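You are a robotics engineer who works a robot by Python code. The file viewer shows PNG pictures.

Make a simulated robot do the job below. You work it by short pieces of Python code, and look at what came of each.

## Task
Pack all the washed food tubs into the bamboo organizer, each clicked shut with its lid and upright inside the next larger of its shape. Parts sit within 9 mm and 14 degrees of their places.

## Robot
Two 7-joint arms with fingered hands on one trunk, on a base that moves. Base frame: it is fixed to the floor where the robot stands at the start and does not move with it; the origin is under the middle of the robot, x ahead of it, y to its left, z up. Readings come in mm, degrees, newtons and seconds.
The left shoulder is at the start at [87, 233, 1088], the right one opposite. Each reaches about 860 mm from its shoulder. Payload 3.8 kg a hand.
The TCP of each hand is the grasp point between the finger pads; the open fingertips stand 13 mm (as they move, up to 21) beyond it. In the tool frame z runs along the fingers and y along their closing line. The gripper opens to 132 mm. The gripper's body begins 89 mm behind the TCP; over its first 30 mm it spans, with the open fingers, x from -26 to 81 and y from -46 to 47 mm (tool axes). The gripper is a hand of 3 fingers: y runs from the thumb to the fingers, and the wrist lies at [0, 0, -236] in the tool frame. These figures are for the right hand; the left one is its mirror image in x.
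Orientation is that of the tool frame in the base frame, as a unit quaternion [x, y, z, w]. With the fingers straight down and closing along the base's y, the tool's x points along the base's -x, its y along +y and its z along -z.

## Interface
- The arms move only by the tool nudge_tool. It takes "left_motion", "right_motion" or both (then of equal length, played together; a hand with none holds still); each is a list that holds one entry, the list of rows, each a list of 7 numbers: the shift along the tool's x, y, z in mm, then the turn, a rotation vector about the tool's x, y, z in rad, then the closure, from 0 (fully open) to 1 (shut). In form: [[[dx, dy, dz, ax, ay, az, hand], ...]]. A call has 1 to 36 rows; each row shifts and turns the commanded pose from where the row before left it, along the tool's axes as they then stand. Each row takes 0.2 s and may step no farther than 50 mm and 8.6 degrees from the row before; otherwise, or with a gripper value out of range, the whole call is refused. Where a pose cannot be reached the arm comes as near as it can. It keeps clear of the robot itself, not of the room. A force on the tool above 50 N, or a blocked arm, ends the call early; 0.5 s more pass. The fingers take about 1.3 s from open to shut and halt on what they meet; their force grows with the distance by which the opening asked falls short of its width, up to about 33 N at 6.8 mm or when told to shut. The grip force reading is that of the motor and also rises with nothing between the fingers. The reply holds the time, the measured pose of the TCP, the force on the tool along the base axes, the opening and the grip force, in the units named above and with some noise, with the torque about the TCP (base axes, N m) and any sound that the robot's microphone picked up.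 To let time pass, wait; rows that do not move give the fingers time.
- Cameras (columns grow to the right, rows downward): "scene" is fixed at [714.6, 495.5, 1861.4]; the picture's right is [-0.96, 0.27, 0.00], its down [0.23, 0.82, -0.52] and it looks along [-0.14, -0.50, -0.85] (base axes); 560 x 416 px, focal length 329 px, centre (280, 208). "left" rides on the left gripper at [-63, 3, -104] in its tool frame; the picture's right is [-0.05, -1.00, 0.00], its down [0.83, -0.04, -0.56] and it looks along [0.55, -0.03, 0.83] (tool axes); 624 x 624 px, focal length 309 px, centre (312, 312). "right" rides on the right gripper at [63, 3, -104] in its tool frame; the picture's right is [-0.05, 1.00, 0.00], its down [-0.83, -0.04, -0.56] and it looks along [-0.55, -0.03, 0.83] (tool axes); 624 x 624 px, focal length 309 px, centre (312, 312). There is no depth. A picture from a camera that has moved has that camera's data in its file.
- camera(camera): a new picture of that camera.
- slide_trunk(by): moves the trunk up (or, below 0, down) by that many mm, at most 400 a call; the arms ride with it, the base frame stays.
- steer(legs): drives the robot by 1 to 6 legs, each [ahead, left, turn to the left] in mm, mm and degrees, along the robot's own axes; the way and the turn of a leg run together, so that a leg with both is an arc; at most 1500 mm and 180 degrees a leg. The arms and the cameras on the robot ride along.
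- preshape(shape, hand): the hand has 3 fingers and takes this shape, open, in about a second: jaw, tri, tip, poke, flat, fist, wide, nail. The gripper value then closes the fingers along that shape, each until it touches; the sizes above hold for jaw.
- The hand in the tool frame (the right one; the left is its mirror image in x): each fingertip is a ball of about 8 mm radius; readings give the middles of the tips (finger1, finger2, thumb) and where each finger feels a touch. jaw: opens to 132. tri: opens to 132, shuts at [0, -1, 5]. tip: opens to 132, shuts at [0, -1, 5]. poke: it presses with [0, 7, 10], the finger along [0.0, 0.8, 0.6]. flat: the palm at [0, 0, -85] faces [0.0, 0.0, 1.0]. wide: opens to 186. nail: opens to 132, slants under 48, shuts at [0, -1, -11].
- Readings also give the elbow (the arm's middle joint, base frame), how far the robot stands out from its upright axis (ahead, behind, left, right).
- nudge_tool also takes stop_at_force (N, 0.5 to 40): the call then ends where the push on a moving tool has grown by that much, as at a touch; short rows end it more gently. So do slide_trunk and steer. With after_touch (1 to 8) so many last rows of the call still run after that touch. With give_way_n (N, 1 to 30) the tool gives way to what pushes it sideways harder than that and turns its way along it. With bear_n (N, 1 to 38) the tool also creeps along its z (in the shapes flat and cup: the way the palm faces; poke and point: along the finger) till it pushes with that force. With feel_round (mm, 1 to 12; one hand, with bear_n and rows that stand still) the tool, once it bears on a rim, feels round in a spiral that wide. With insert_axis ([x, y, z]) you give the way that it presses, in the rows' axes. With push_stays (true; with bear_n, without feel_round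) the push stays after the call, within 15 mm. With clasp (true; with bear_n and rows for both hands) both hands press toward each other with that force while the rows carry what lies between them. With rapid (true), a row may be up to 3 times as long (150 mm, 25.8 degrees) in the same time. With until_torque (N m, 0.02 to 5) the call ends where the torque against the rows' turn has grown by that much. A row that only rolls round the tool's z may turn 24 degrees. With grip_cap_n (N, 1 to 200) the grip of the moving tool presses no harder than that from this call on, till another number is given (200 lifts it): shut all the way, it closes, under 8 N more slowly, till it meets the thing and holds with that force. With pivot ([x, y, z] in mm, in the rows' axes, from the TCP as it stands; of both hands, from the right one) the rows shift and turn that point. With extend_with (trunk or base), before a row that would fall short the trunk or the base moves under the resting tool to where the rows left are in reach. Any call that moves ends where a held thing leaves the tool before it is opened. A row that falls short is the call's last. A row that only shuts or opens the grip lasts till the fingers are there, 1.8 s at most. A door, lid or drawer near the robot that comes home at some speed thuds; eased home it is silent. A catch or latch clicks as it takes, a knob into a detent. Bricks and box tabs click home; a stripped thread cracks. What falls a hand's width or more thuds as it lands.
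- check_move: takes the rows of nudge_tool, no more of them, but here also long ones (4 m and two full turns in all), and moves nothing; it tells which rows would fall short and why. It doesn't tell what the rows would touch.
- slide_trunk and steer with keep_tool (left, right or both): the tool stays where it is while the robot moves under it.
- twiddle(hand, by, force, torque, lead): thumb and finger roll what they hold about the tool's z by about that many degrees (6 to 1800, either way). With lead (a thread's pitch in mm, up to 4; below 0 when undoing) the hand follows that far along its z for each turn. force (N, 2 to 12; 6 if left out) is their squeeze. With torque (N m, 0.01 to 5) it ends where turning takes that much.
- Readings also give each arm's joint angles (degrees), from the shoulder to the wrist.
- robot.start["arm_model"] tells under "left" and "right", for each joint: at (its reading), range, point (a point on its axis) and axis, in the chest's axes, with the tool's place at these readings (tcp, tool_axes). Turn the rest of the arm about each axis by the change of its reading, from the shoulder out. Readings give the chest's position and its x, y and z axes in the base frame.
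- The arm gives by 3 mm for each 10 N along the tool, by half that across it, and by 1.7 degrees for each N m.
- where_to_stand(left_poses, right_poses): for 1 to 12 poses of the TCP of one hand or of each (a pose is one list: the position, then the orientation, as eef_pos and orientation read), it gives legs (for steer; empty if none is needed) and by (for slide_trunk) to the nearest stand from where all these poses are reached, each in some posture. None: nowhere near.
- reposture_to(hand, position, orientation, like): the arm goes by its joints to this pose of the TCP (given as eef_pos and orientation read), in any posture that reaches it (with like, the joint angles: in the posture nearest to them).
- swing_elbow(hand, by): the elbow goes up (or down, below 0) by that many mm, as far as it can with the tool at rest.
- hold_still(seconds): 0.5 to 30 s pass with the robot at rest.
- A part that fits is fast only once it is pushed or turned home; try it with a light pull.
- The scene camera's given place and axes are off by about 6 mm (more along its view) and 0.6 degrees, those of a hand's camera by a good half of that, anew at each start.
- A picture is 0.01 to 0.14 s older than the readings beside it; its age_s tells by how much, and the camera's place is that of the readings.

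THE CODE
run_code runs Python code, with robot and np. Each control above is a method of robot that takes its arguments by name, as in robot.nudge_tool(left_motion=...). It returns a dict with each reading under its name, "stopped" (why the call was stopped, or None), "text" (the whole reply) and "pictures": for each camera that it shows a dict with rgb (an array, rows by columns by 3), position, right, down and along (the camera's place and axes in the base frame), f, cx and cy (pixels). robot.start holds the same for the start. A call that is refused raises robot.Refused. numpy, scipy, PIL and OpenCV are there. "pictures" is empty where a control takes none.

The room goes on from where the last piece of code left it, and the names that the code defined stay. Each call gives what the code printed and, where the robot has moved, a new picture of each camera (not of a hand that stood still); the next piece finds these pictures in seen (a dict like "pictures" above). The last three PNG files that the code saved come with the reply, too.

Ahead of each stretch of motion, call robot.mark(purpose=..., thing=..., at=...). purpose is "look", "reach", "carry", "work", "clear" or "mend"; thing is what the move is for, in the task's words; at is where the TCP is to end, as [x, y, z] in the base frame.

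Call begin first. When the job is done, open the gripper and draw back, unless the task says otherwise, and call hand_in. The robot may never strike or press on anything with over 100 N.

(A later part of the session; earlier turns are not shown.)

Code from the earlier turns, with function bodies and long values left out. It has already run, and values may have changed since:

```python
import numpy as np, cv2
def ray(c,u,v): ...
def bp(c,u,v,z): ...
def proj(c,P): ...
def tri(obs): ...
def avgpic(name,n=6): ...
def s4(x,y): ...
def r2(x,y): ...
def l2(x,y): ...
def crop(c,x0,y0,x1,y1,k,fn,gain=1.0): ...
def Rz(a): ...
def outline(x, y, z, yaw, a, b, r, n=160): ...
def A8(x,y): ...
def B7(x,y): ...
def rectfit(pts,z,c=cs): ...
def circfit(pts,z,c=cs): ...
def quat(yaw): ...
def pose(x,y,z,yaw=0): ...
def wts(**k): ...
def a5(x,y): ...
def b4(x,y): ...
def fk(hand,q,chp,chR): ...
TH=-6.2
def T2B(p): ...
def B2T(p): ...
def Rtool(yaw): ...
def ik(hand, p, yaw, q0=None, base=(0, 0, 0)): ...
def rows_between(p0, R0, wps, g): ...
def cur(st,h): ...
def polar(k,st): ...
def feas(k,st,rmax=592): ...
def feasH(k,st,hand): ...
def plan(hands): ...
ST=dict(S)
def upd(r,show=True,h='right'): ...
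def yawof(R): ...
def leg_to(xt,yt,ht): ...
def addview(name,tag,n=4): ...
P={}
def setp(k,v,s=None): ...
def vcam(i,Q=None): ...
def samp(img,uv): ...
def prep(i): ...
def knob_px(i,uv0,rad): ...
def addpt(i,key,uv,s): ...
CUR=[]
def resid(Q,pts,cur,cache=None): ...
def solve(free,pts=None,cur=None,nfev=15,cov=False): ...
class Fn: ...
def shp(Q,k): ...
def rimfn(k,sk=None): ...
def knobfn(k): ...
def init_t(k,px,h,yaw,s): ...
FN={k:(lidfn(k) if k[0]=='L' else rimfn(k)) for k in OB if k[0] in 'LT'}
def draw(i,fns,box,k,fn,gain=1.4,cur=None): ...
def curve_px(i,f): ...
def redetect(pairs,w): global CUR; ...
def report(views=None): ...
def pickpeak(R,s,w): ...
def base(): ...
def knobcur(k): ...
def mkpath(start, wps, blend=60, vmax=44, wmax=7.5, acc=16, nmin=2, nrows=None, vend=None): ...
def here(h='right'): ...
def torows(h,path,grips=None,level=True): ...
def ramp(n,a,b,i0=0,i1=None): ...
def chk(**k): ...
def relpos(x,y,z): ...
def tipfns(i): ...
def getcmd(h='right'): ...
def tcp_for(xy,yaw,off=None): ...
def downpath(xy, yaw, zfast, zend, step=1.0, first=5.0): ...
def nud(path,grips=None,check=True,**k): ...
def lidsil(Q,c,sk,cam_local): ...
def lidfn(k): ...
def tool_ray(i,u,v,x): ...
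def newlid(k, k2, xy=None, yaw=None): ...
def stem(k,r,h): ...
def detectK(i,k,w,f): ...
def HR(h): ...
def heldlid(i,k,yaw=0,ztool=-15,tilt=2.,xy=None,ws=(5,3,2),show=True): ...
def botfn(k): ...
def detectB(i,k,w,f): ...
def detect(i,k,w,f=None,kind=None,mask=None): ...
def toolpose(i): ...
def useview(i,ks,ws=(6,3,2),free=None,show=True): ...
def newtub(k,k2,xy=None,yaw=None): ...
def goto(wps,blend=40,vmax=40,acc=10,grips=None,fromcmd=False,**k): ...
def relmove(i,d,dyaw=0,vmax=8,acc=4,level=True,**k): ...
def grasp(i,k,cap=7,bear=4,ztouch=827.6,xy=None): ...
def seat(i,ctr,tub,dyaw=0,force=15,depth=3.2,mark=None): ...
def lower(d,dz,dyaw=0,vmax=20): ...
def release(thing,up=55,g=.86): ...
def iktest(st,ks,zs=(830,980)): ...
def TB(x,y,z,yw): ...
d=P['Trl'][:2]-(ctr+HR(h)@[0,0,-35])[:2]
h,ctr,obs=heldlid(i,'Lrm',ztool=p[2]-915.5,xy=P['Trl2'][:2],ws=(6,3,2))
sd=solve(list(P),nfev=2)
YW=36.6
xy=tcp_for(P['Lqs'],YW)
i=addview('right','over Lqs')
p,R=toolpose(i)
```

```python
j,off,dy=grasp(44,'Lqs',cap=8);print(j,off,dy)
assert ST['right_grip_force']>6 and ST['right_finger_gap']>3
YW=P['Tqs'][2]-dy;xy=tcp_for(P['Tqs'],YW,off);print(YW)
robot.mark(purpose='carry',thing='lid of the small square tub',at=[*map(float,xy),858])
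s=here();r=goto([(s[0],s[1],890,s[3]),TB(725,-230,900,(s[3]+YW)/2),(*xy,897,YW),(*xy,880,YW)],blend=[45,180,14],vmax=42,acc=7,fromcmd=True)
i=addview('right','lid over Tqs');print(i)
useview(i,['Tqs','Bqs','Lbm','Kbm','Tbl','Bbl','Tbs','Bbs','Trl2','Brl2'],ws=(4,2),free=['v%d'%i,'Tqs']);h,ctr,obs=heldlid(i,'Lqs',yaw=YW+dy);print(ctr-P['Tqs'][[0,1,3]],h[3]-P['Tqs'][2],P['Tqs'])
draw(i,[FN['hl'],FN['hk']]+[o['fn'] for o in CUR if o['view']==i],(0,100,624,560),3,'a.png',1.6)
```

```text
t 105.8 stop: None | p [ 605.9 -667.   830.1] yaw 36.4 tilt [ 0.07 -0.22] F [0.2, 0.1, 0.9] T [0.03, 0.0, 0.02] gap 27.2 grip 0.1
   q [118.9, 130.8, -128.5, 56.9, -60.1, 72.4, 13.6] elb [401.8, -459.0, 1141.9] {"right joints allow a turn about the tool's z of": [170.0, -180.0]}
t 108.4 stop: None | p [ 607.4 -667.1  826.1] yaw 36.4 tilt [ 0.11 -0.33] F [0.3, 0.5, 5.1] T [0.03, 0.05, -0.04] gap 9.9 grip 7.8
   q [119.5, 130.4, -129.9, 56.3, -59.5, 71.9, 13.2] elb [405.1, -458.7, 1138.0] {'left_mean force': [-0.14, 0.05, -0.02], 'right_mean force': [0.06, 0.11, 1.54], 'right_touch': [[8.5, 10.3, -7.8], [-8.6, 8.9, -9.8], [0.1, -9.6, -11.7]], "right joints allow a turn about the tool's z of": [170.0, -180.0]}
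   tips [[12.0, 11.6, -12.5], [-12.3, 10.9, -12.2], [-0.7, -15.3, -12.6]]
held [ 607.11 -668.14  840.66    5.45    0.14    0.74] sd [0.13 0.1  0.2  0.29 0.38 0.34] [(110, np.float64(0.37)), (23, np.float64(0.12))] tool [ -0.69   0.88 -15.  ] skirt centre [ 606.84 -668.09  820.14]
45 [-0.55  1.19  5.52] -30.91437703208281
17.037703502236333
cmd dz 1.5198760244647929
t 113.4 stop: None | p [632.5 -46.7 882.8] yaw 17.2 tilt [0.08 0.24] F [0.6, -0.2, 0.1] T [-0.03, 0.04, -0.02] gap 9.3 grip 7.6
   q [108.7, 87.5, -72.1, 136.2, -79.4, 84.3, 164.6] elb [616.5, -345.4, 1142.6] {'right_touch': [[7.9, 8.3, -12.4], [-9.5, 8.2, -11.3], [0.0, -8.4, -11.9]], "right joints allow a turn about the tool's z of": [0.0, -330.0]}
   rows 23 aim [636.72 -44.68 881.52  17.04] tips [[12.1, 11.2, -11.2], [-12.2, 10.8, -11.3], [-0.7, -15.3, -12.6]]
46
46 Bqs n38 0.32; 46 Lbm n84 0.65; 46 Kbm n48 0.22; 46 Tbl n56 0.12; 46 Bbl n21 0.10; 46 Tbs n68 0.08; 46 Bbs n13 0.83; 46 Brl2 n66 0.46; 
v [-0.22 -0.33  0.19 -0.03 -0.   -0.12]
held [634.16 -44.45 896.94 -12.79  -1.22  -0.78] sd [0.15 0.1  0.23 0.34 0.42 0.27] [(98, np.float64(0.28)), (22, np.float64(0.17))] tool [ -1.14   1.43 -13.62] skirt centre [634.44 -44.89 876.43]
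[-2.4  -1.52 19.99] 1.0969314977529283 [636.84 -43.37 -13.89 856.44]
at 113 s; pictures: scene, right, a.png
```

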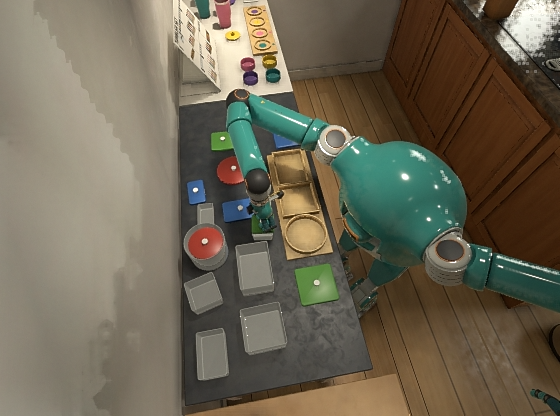

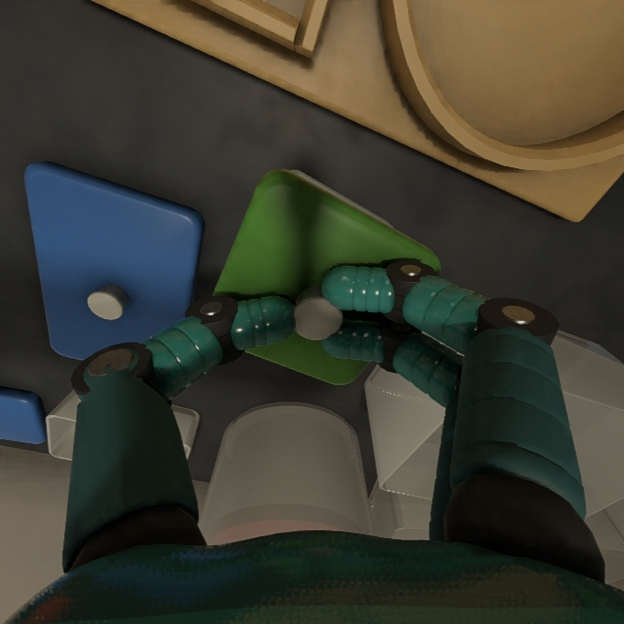

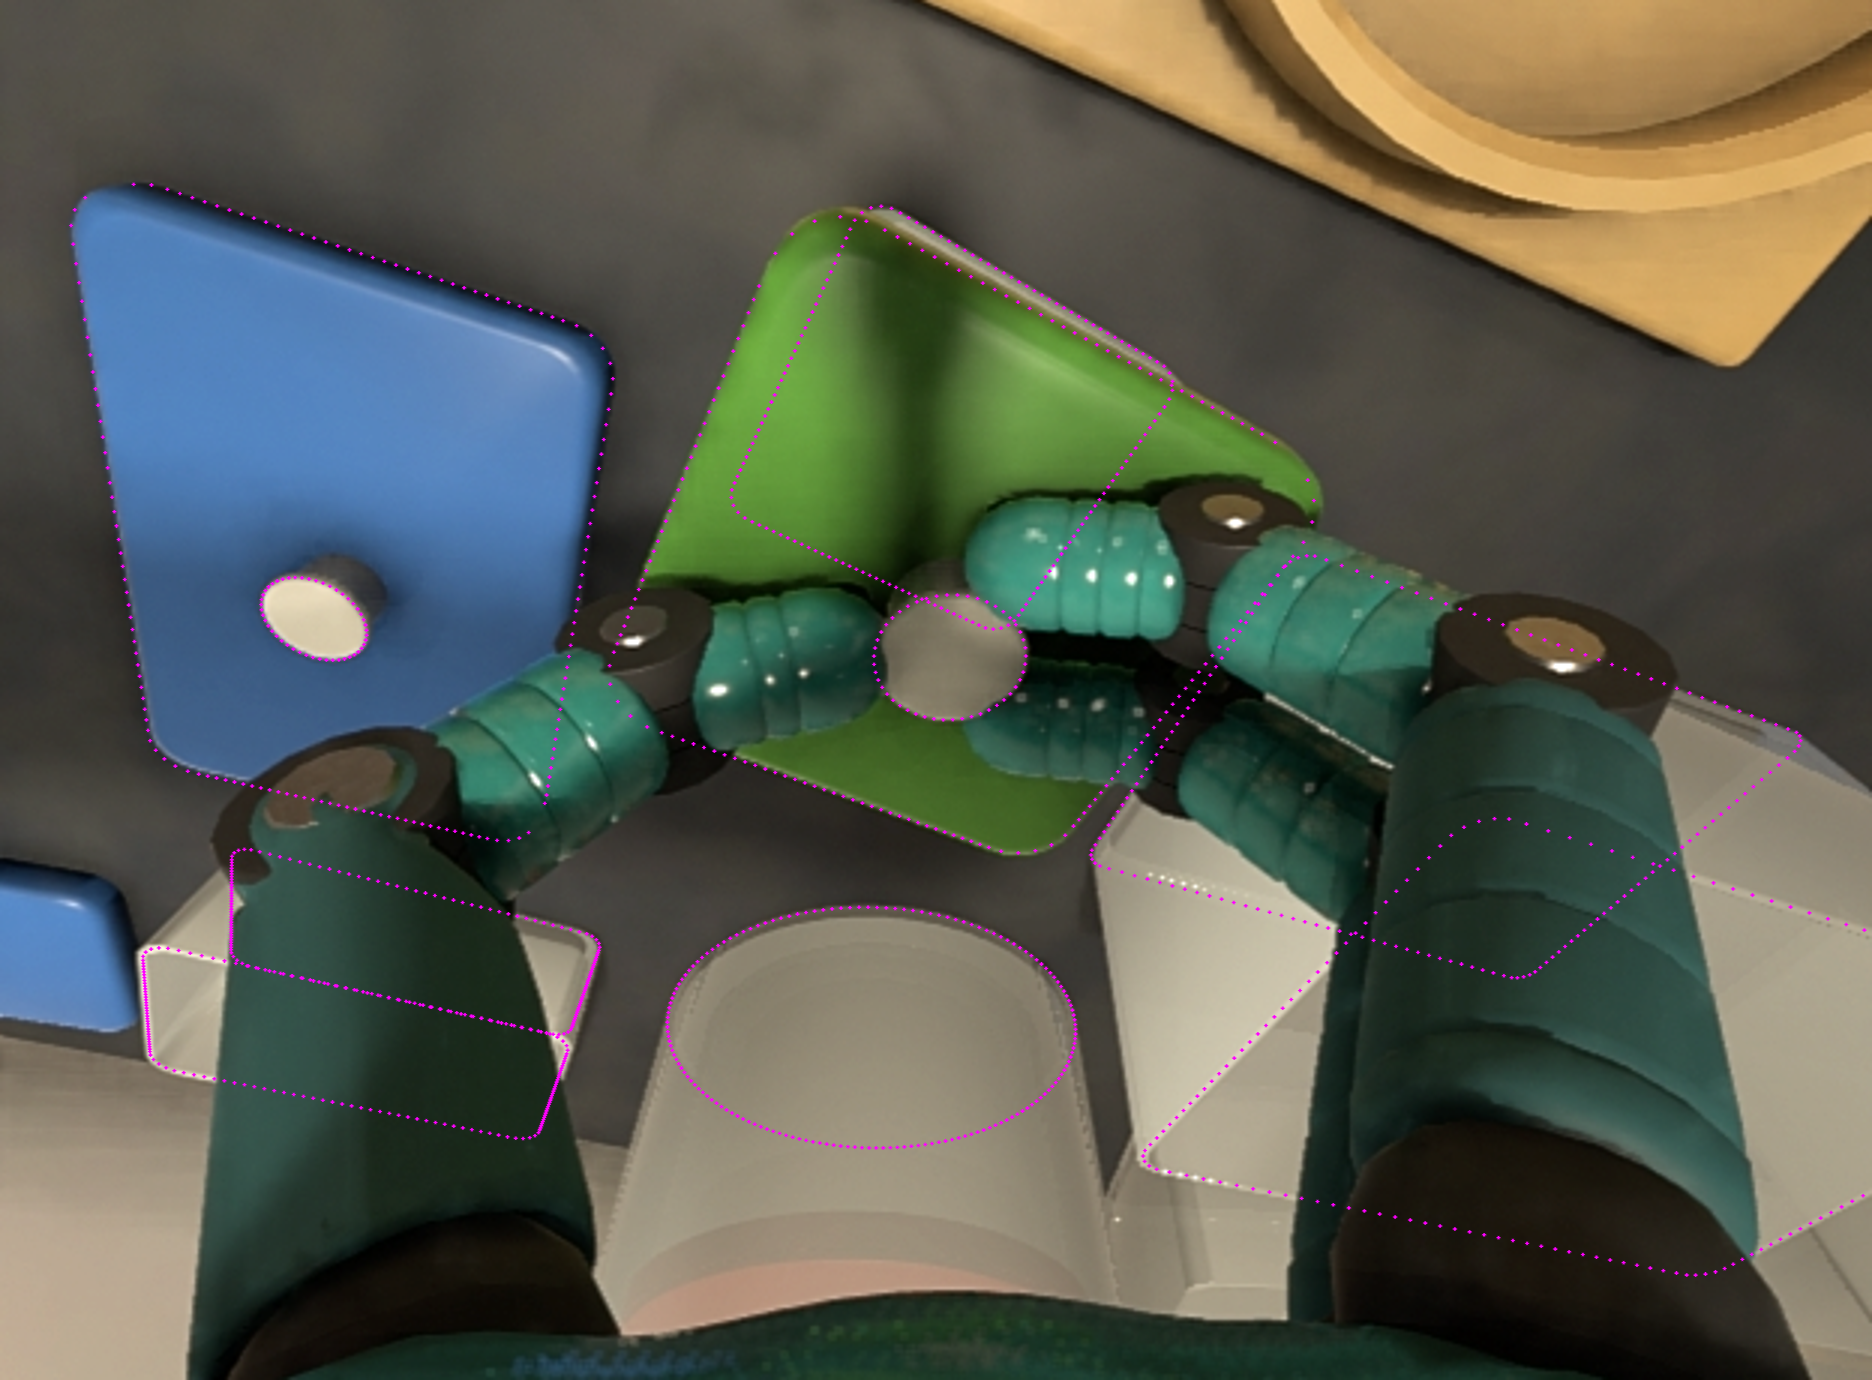

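```python
r=seat(46,ctr,'Tqs',dyaw=P['Tqs'][2]-h[3],mark='lid of the small square tub')
i=addview('right','pressed Tqs');print(i)
useview(i,['Lbm','Kbm','Tbl','Bbl','Tbs','Brl2'],ws=(4,2),free=['v%d'%i]);h,ctr,obs=heldlid(i,'Lqs',yaw=P['Tqs'][2]);print(ctr-P['Tqs'][[0,1,3]],h[3]-P['Tqs'][2])
draw(i,[FN['hl'],FN['hk'],FN['Bqs']],(170,140,470,410),5,'a.png',1.8)
```

```text
t 114.8 stop: None | p [635.3 -45.2 860.6] yaw 16.1 tilt [0.07 0.36] F [0.3, 1.3, 0.7] T [-0.03, 0.0, 0.03] gap 9.3 grip 8.6
   q [107.1, 86.1, -75.3, 135.9, -83.4, 81.7, 166.1] elb [617.9, -340.0, 1135.8] {'right_touch': [[8.4, 7.4, -12.0], [-7.8, 8.2, -10.9], [-0.4, -8.9, -11.8]], "right joints allow a turn about the tool's z of": [0.0, -340.0]}
t 115.9 stop: None | p [635.4 -42.5 857. ] yaw 16.3 tilt [0.18 0.37] F [-0.7, -1.7, 13.5] T [-0.02, 0.02, 0.01] gap 10.9 grip 8.4
   q [106.3, 85.8, -75.4, 136.1, -84.4, 81.1, 166.4] elb [618.1, -339.4, 1133.0] {'left_mean force': [0.11, 0.01, 0.13], 'right_mean force': [-0.3, -1.21, 10.43], 'right_touch': [[9.4, 8.9, -8.1], [-8.6, 7.0, -8.6], [-0.2, -12.2, -9.2]], "right joints allow a turn about the tool's z of": [0.0, -340.0], 'heard': 'snap'}
   tips [[12.0, 11.6, -12.1], [-12.6, 9.8, -12.0], [-0.7, -15.3, -12.6]]
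47
47 Lbm n23 1.26; 47 Kbm n48 0.39; 47 Tbl n24 0.07; 47 Bbl n30 0.11; 47 Tbs n64 0.07; 47 Brl2 n66 0.65; 
v [-0.74 -1.18  0.22  0.03 -0.   -0.02]
held [636.31 -41.95 870.66 -13.45  -0.34   1.06] sd [0.15 0.09 0.24 0.37 0.43 0.28] [(95, np.float64(0.42)), (27, np.float64(0.19))] tool [ -1.64   0.42 -14.88] skirt centre [635.93 -42.07 850.15]
[-0.91  1.29 -6.29] 0.43690520456284965
at 116 s; pictures: scene, right, a.png
```

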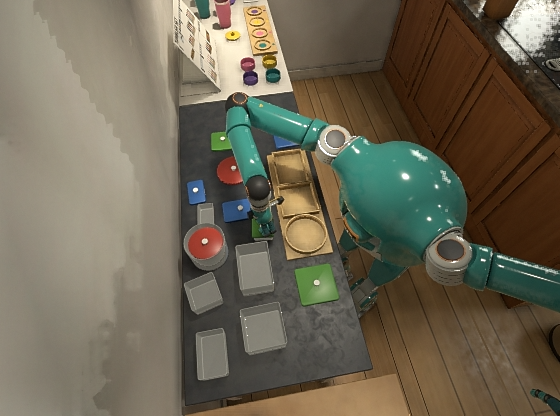

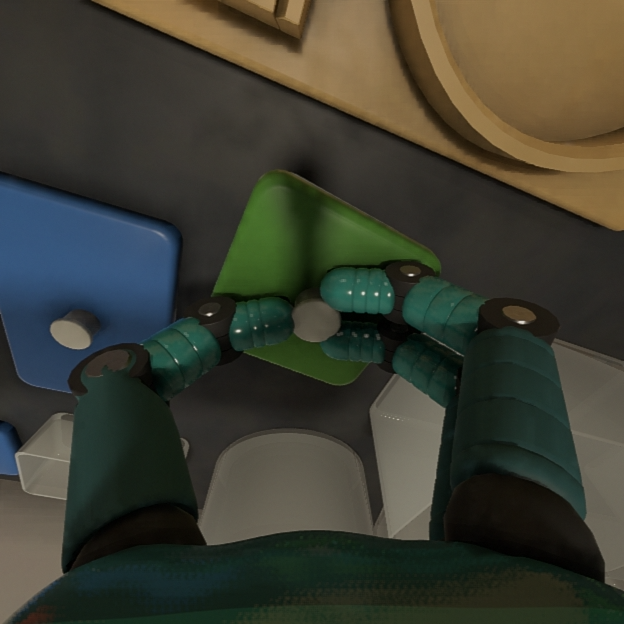

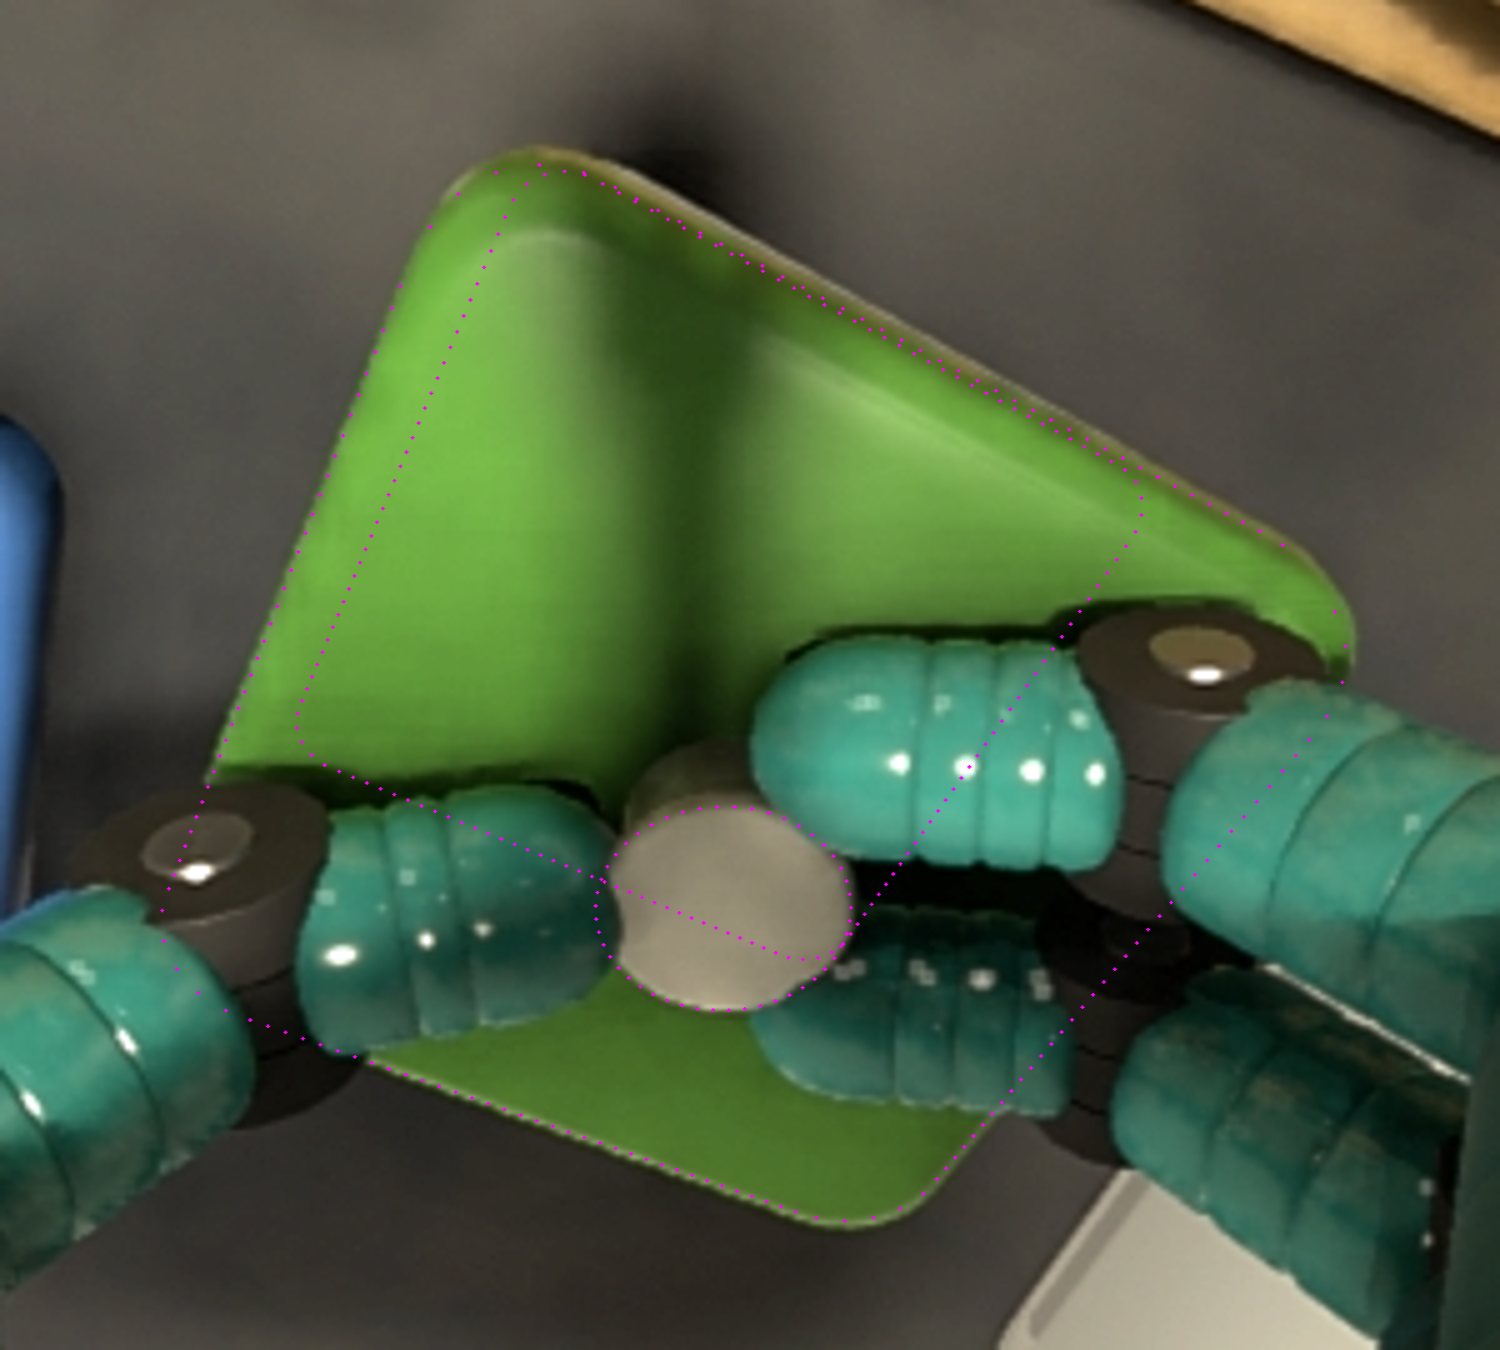

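```python
p,R=toolpose(47);off=R.T@(ctr-p);dy=h[3]-yawof(R);YW=P['Tqm'][2]-dy;xy=tcp_for(P['Tqm'],YW,off);print(YW)
robot.mark(purpose='carry',thing='small square tub',at=[*map(float,xy),860])
s=here();r=goto([(s[0],s[1],978,s[3]+6),(*xy,978,YW),(*xy,924,YW)],blend=[50,40],vmax=34,acc=6,fromcmd=True)
i=addview('right','Tqs over Tqm');print(i)
useview(i,['Tqm','Bqm','Trl2','Brl2','Tbl','Bbl','Tbm','Bbm','Bql'],ws=(4,2),free=['v%d'%i,'Tqm']);h,ctr,obs=heldlid(i,'Lqs',yaw=YW+dy);print(ctr-P['Tqm'][[0,1,3]],h[3]-P['Tqm'][2],P['Tqm'])
draw(i,[FN['hl'],FN['hk']]+[o['fn'] for o in CUR if o['view']==i],(0,0,624,460),3,'a.png',1.6)
```

```text
37.9763585787322
cmd dz 5.968597448255537
t 120.1 stop: None | p [870.1 128.  922.4] yaw 37.8 tilt [0.11 0.04] F [-0.6, 0.1, -1.1] T [0.04, -0.03, -0.01] gap 7.3 grip 8.0
   q [119.8, 42.3, -74.9, 54.6, -84.6, 96.0, 109.2] elb [686.4, -105.7, 1123.7] {'right_touch': [[7.8, 7.8, -9.6], [-6.9, 7.2, -10.0], [-1.4, -8.5, -11.0]], "right joints allow a turn about the tool's z of": [60.0, -280.0]}
   rows 19 aim [870.02 129.61 929.97  37.98] tips [[11.9, 10.6, -11.1], [-11.5, 9.5, -11.2], [0.4, -15.6, -11.3]]
48
48 Tqm n89 0.10; 48 Bqm n36 0.53; 48 Trl2 n31 0.25; 48 Brl2 n30 0.46; 48 Tbl n11 0.17; 48 Bbl n14 0.11; 48 Tbm n27 0.10; 48 Bbm n9 0.55; 48 Bql n57 0.39; 
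v [-0.97 -0.59  0.1   0.14 -0.   -0.07]
held [870.74 129.84 936.37   7.89   1.05   0.46] sd [0.13 0.11 0.23 0.25 0.48 0.45] [(68, np.float64(0.08)), (19, np.float64(0.09))] tool [ -0.93   1.3  -13.75] skirt centre [870.57 130.22 915.85]
[-0.18 -0.35 37.21] -0.28990609712824256 [870.75 130.57   8.18 878.64]
at 120 s; pictures: scene, right, a.png
```

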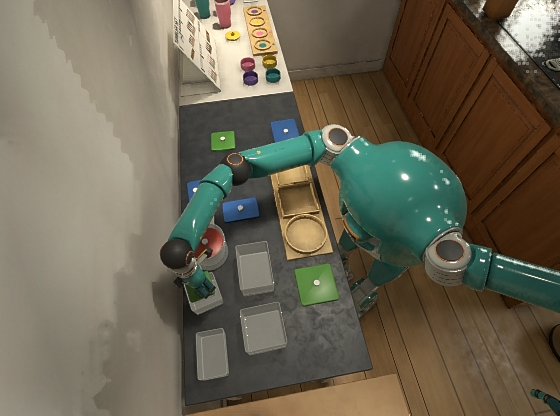

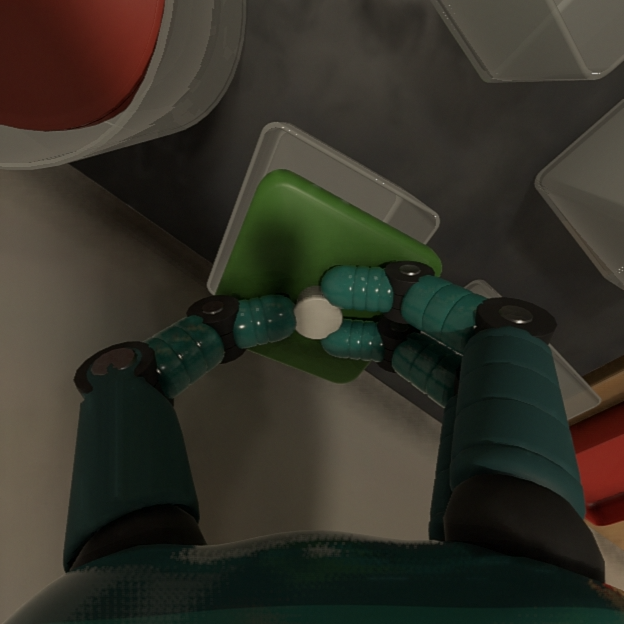

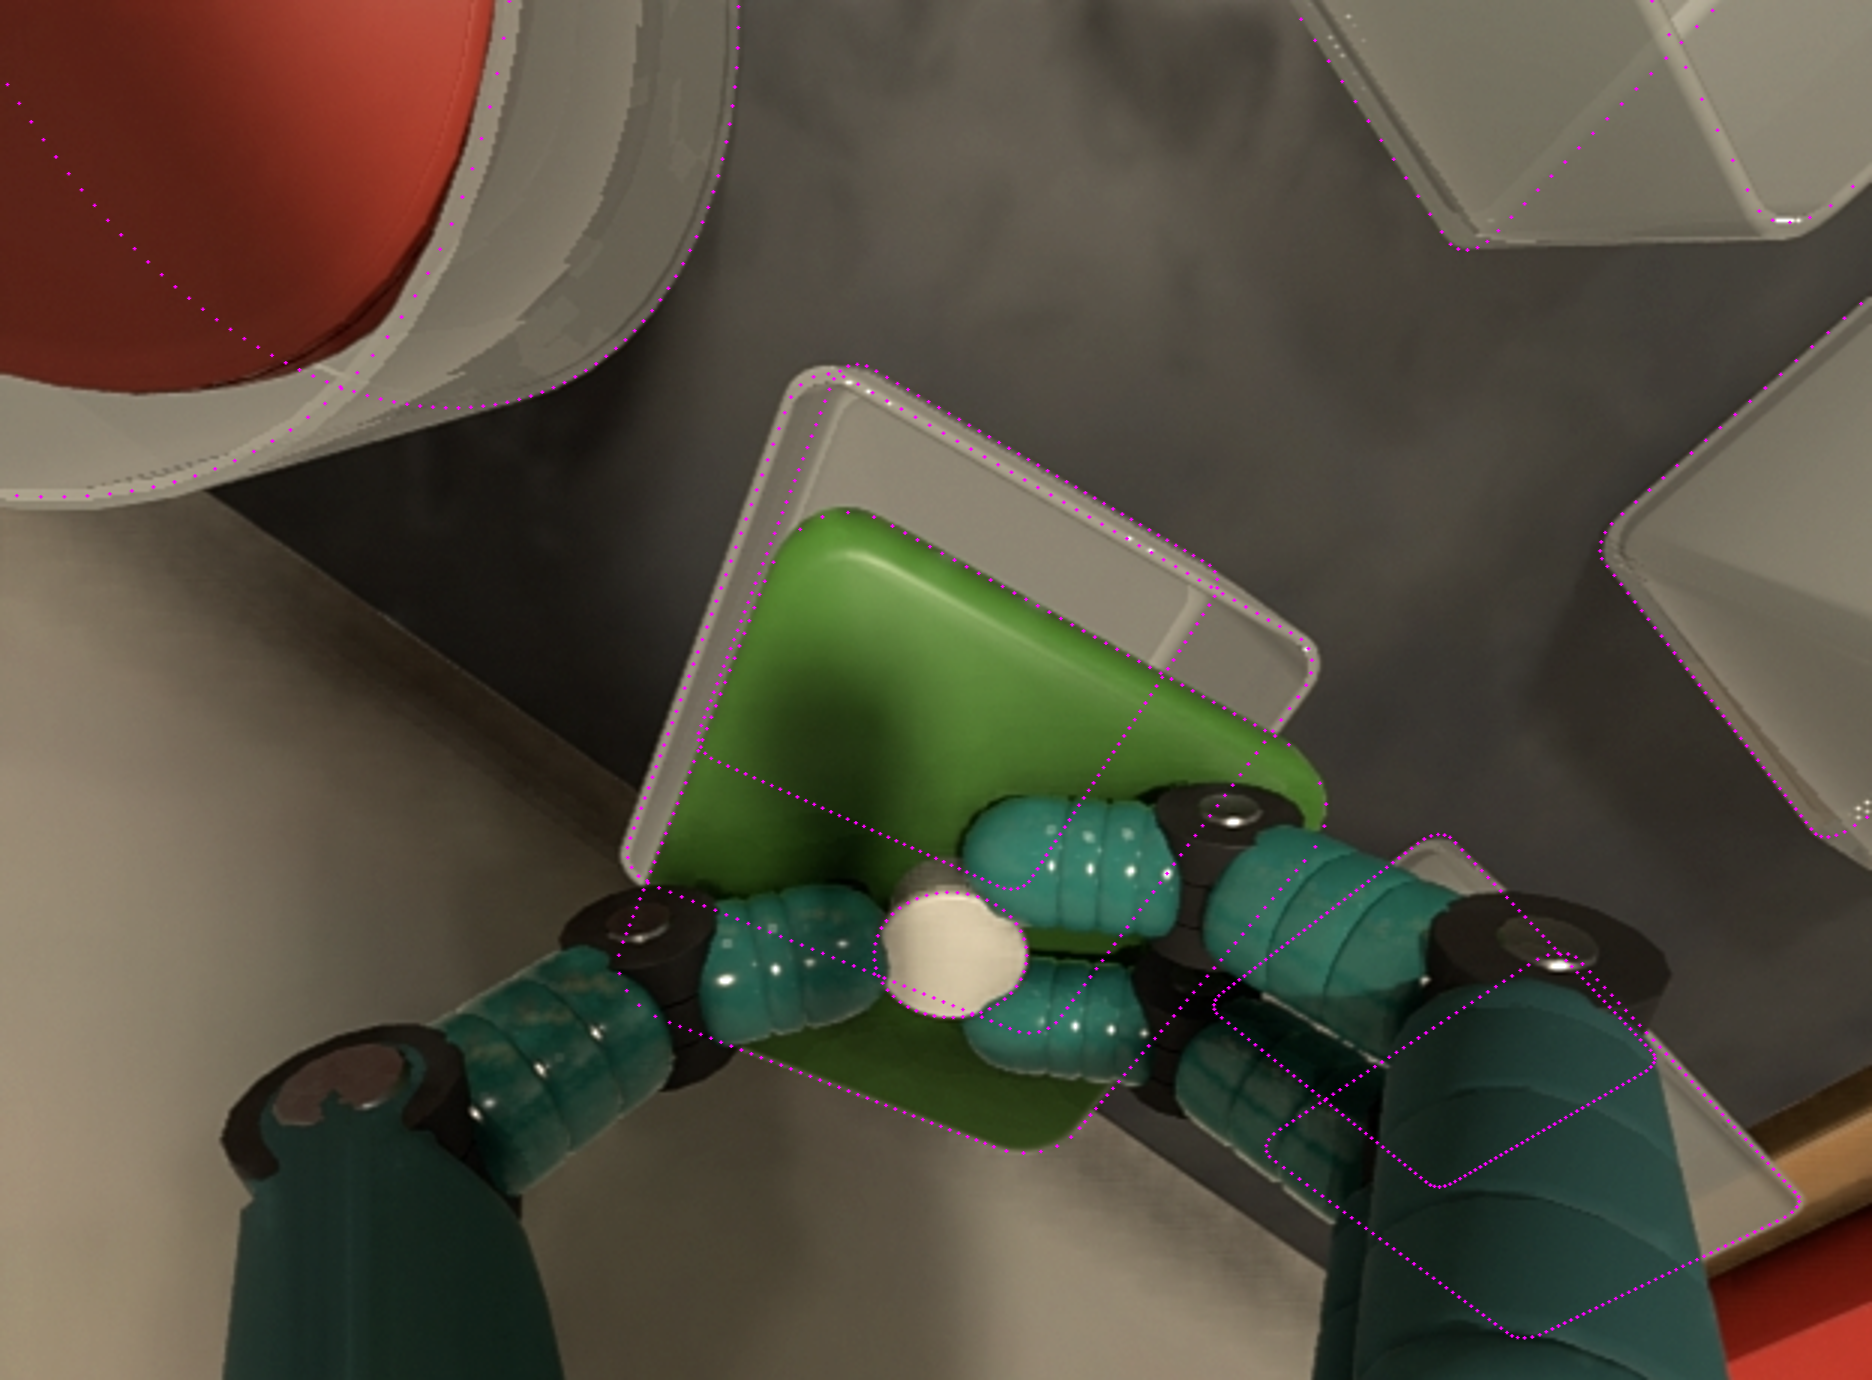

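```python
def lower_guard(d,dz,dyaw=0,slow=12):
    s=here();zs=[];z=0
    while z>dz+1e-6:
        z=max(z-(5 if z-dz>slow+2 else 2.5),dz);zs.append(z)
    n=len(zs);w=np.clip((np.arange(n)+1)/3,0,1)
    pa=np.c_[s[0]+w*d[0],s[1]+w*d[1],s[2]+np.array(zs),s[3]+w*dyaw]
    r=upd(robot.nudge_tool(right_motion=[torows('right',pa,level=False)],stop_at_force=3));print('   rows',n,'aim',pa[-1]);return r
r=lower_guard(P['Tqm'][:2]-ctr[:2],852.6-ctr[2],P['Tqm'][2]-h[3])
i=addview('right','Tqs in Tqm');print(i)
useview(i,['Tqm','Brl2','Bbl','Tbm','Bql'],ws=(4,2),free=['v%d'%i]);h,ctr,obs=heldlid(i,'Lqs',yaw=P['Tqm'][2]);print(ctr-P['Tqm'][[0,1,3]],h[3]-P['Tqm'][2])
draw(i,[FN['hl'],FN['hk'],FN['Tqm']],(140,110,500,450),4,'a.png',1.8)
```

```text
t 124.0 stop: stopped in row 16 (right hand): the force on the tool changed by as much as was asked; the commanded pose now lies on the row's line, as far along as the tool got | p [870.1 129.1 861.1] yaw 38.3 tilt [0.11 0.04] F [-0.2, 1.3, 1.0] T [0.03, 0.03, -0.03] gap 8.1 grip 8.2
   q [114.3, 41.8, -76.0, 56.8, -86.6, 90.3, 109.7] elb [685.4, -107.4, 1091.4] {'right_touch': [[7.9, 8.0, -9.2], [-7.5, 6.5, -9.8], [-0.3, -8.7, -12.1]], "right joints allow a turn about the tool's z of": [60.0, -280.0], 'stopped in row 16 (right hand)': "the force on the tool changed by as much as was asked; the commanded pose now lies on the row's line, as far along as the tool got"}
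   rows 16 aim [870.28 128.35 859.15  38.1 ]
49
49 Tqm n124 0.24; 49 Brl2 n26 1.23; 49 Bbl n9 0.15; 49 Tbm n17 0.12; 49 Bql n9 0.46; 
v [ 0.24 -0.81  1.82  0.05 -0.06  0.05]
held [871.15 130.39 874.86   8.32   0.18   0.12] sd [0.13 0.11 0.24 0.28 0.49 0.45] [(69, np.float64(0.15)), (19, np.float64(0.1))] tool [ -0.98   1.52 -13.99] skirt centre [871.1  130.45 854.34]
[  0.35  -0.12 -24.31] 0.14096627715121102
at 124 s; pictures: scene, right, a.png
```

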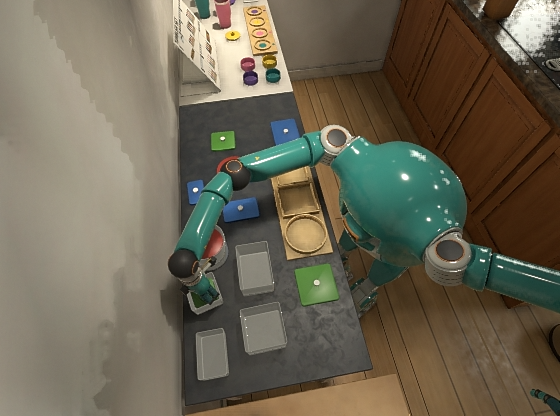

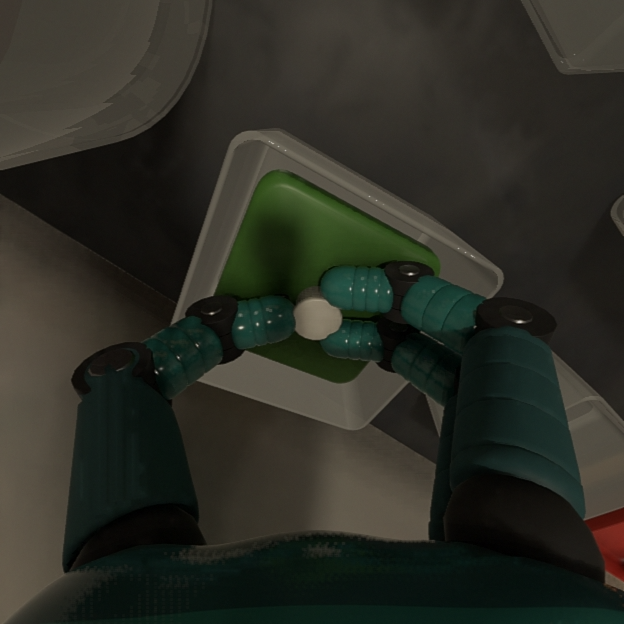

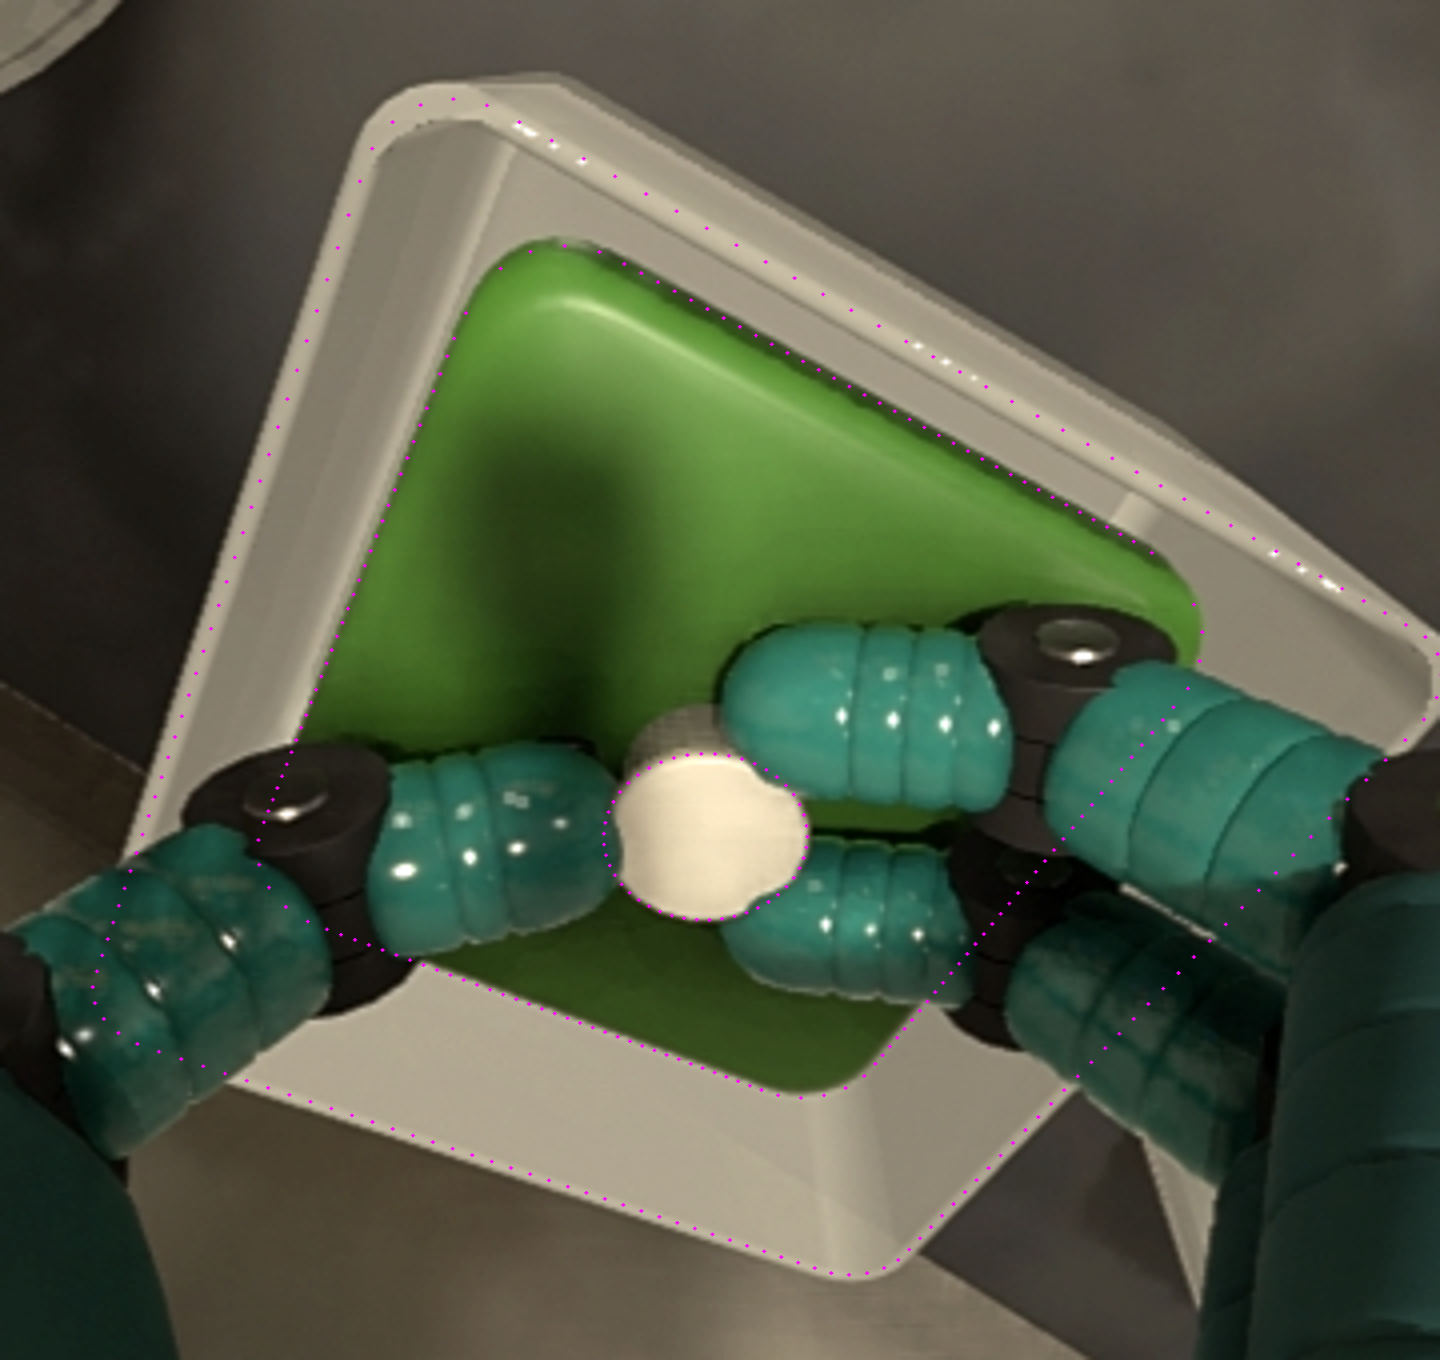

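```python
r=release('small square tub',up=80,g=.865)
i=addview('right','above Tqm');print(i)
newtub('Tqm','Tqm2')
useview(i,['Tqm2','Bqm2','Trl2','Brl2','Tbl','Bbl','Tbm','Bbm','Bql'],ws=(5,3,2),free=['v%d'%i,'Tqm2']);print(P['Tqm2'],P['Tqm'])
p,R=toolpose(i);h,ctr,obs=heldlid(i,'Lqs',yaw=P['Tqm'][2],ztool=p[2]-874,xy=P['Tqm2'][:2],ws=(6,3,2));print(ctr[:2]-P['Tqm2'][:2],h[3]-P['Tqm2'][2])
draw(i,[FN['hl'],FN['hk']]+[o['fn'] for o in CUR if o['view']==i],(0,0,624,460),3,'a.png',1.6)
```

```text
t 126.8 stop: None | p [870.1 128.3 942.6] yaw 38.2 tilt [0.11 0.04] F [0.6, 0.2, 0.1] T [-0.02, 0.0, 0.01] gap 27.7 grip 0.0
   q [121.4, 42.2, -74.3, 53.6, -84.3, 97.9, 108.4] elb [687.8, -100.4, 1135.5] {"right joints allow a turn about the tool's z of": [60.0, -280.0]}
50
50 Tqm2 n143 0.05; 50 Bqm2 n36 0.16; 50 Trl2 n38 0.28; 50 Brl2 n31 0.60; 50 Tbl n19 0.06; 50 Bbl n14 0.13; 50 Tbm n24 0.18; 50 Bql n63 0.16; 
v [ 0.06  0.6   0.93  0.03  0.03 -0.12]
[870.46 130.5    4.87 878.7 ] [870.75 130.57   8.18 878.64]
held [869.09 129.39 873.3    3.94  -0.56   0.59] sd [0.17 0.14 0.5  0.39 0.49 0.46] [(154, np.float64(0.16)), (48, np.float64(0.18))] tool [ 0.27  1.01 68.21] skirt centre [868.88 129.19 852.78]
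[-1.58 -1.31] -0.9320981277007205
at 127 s; pictures: scene, right, a.png
```

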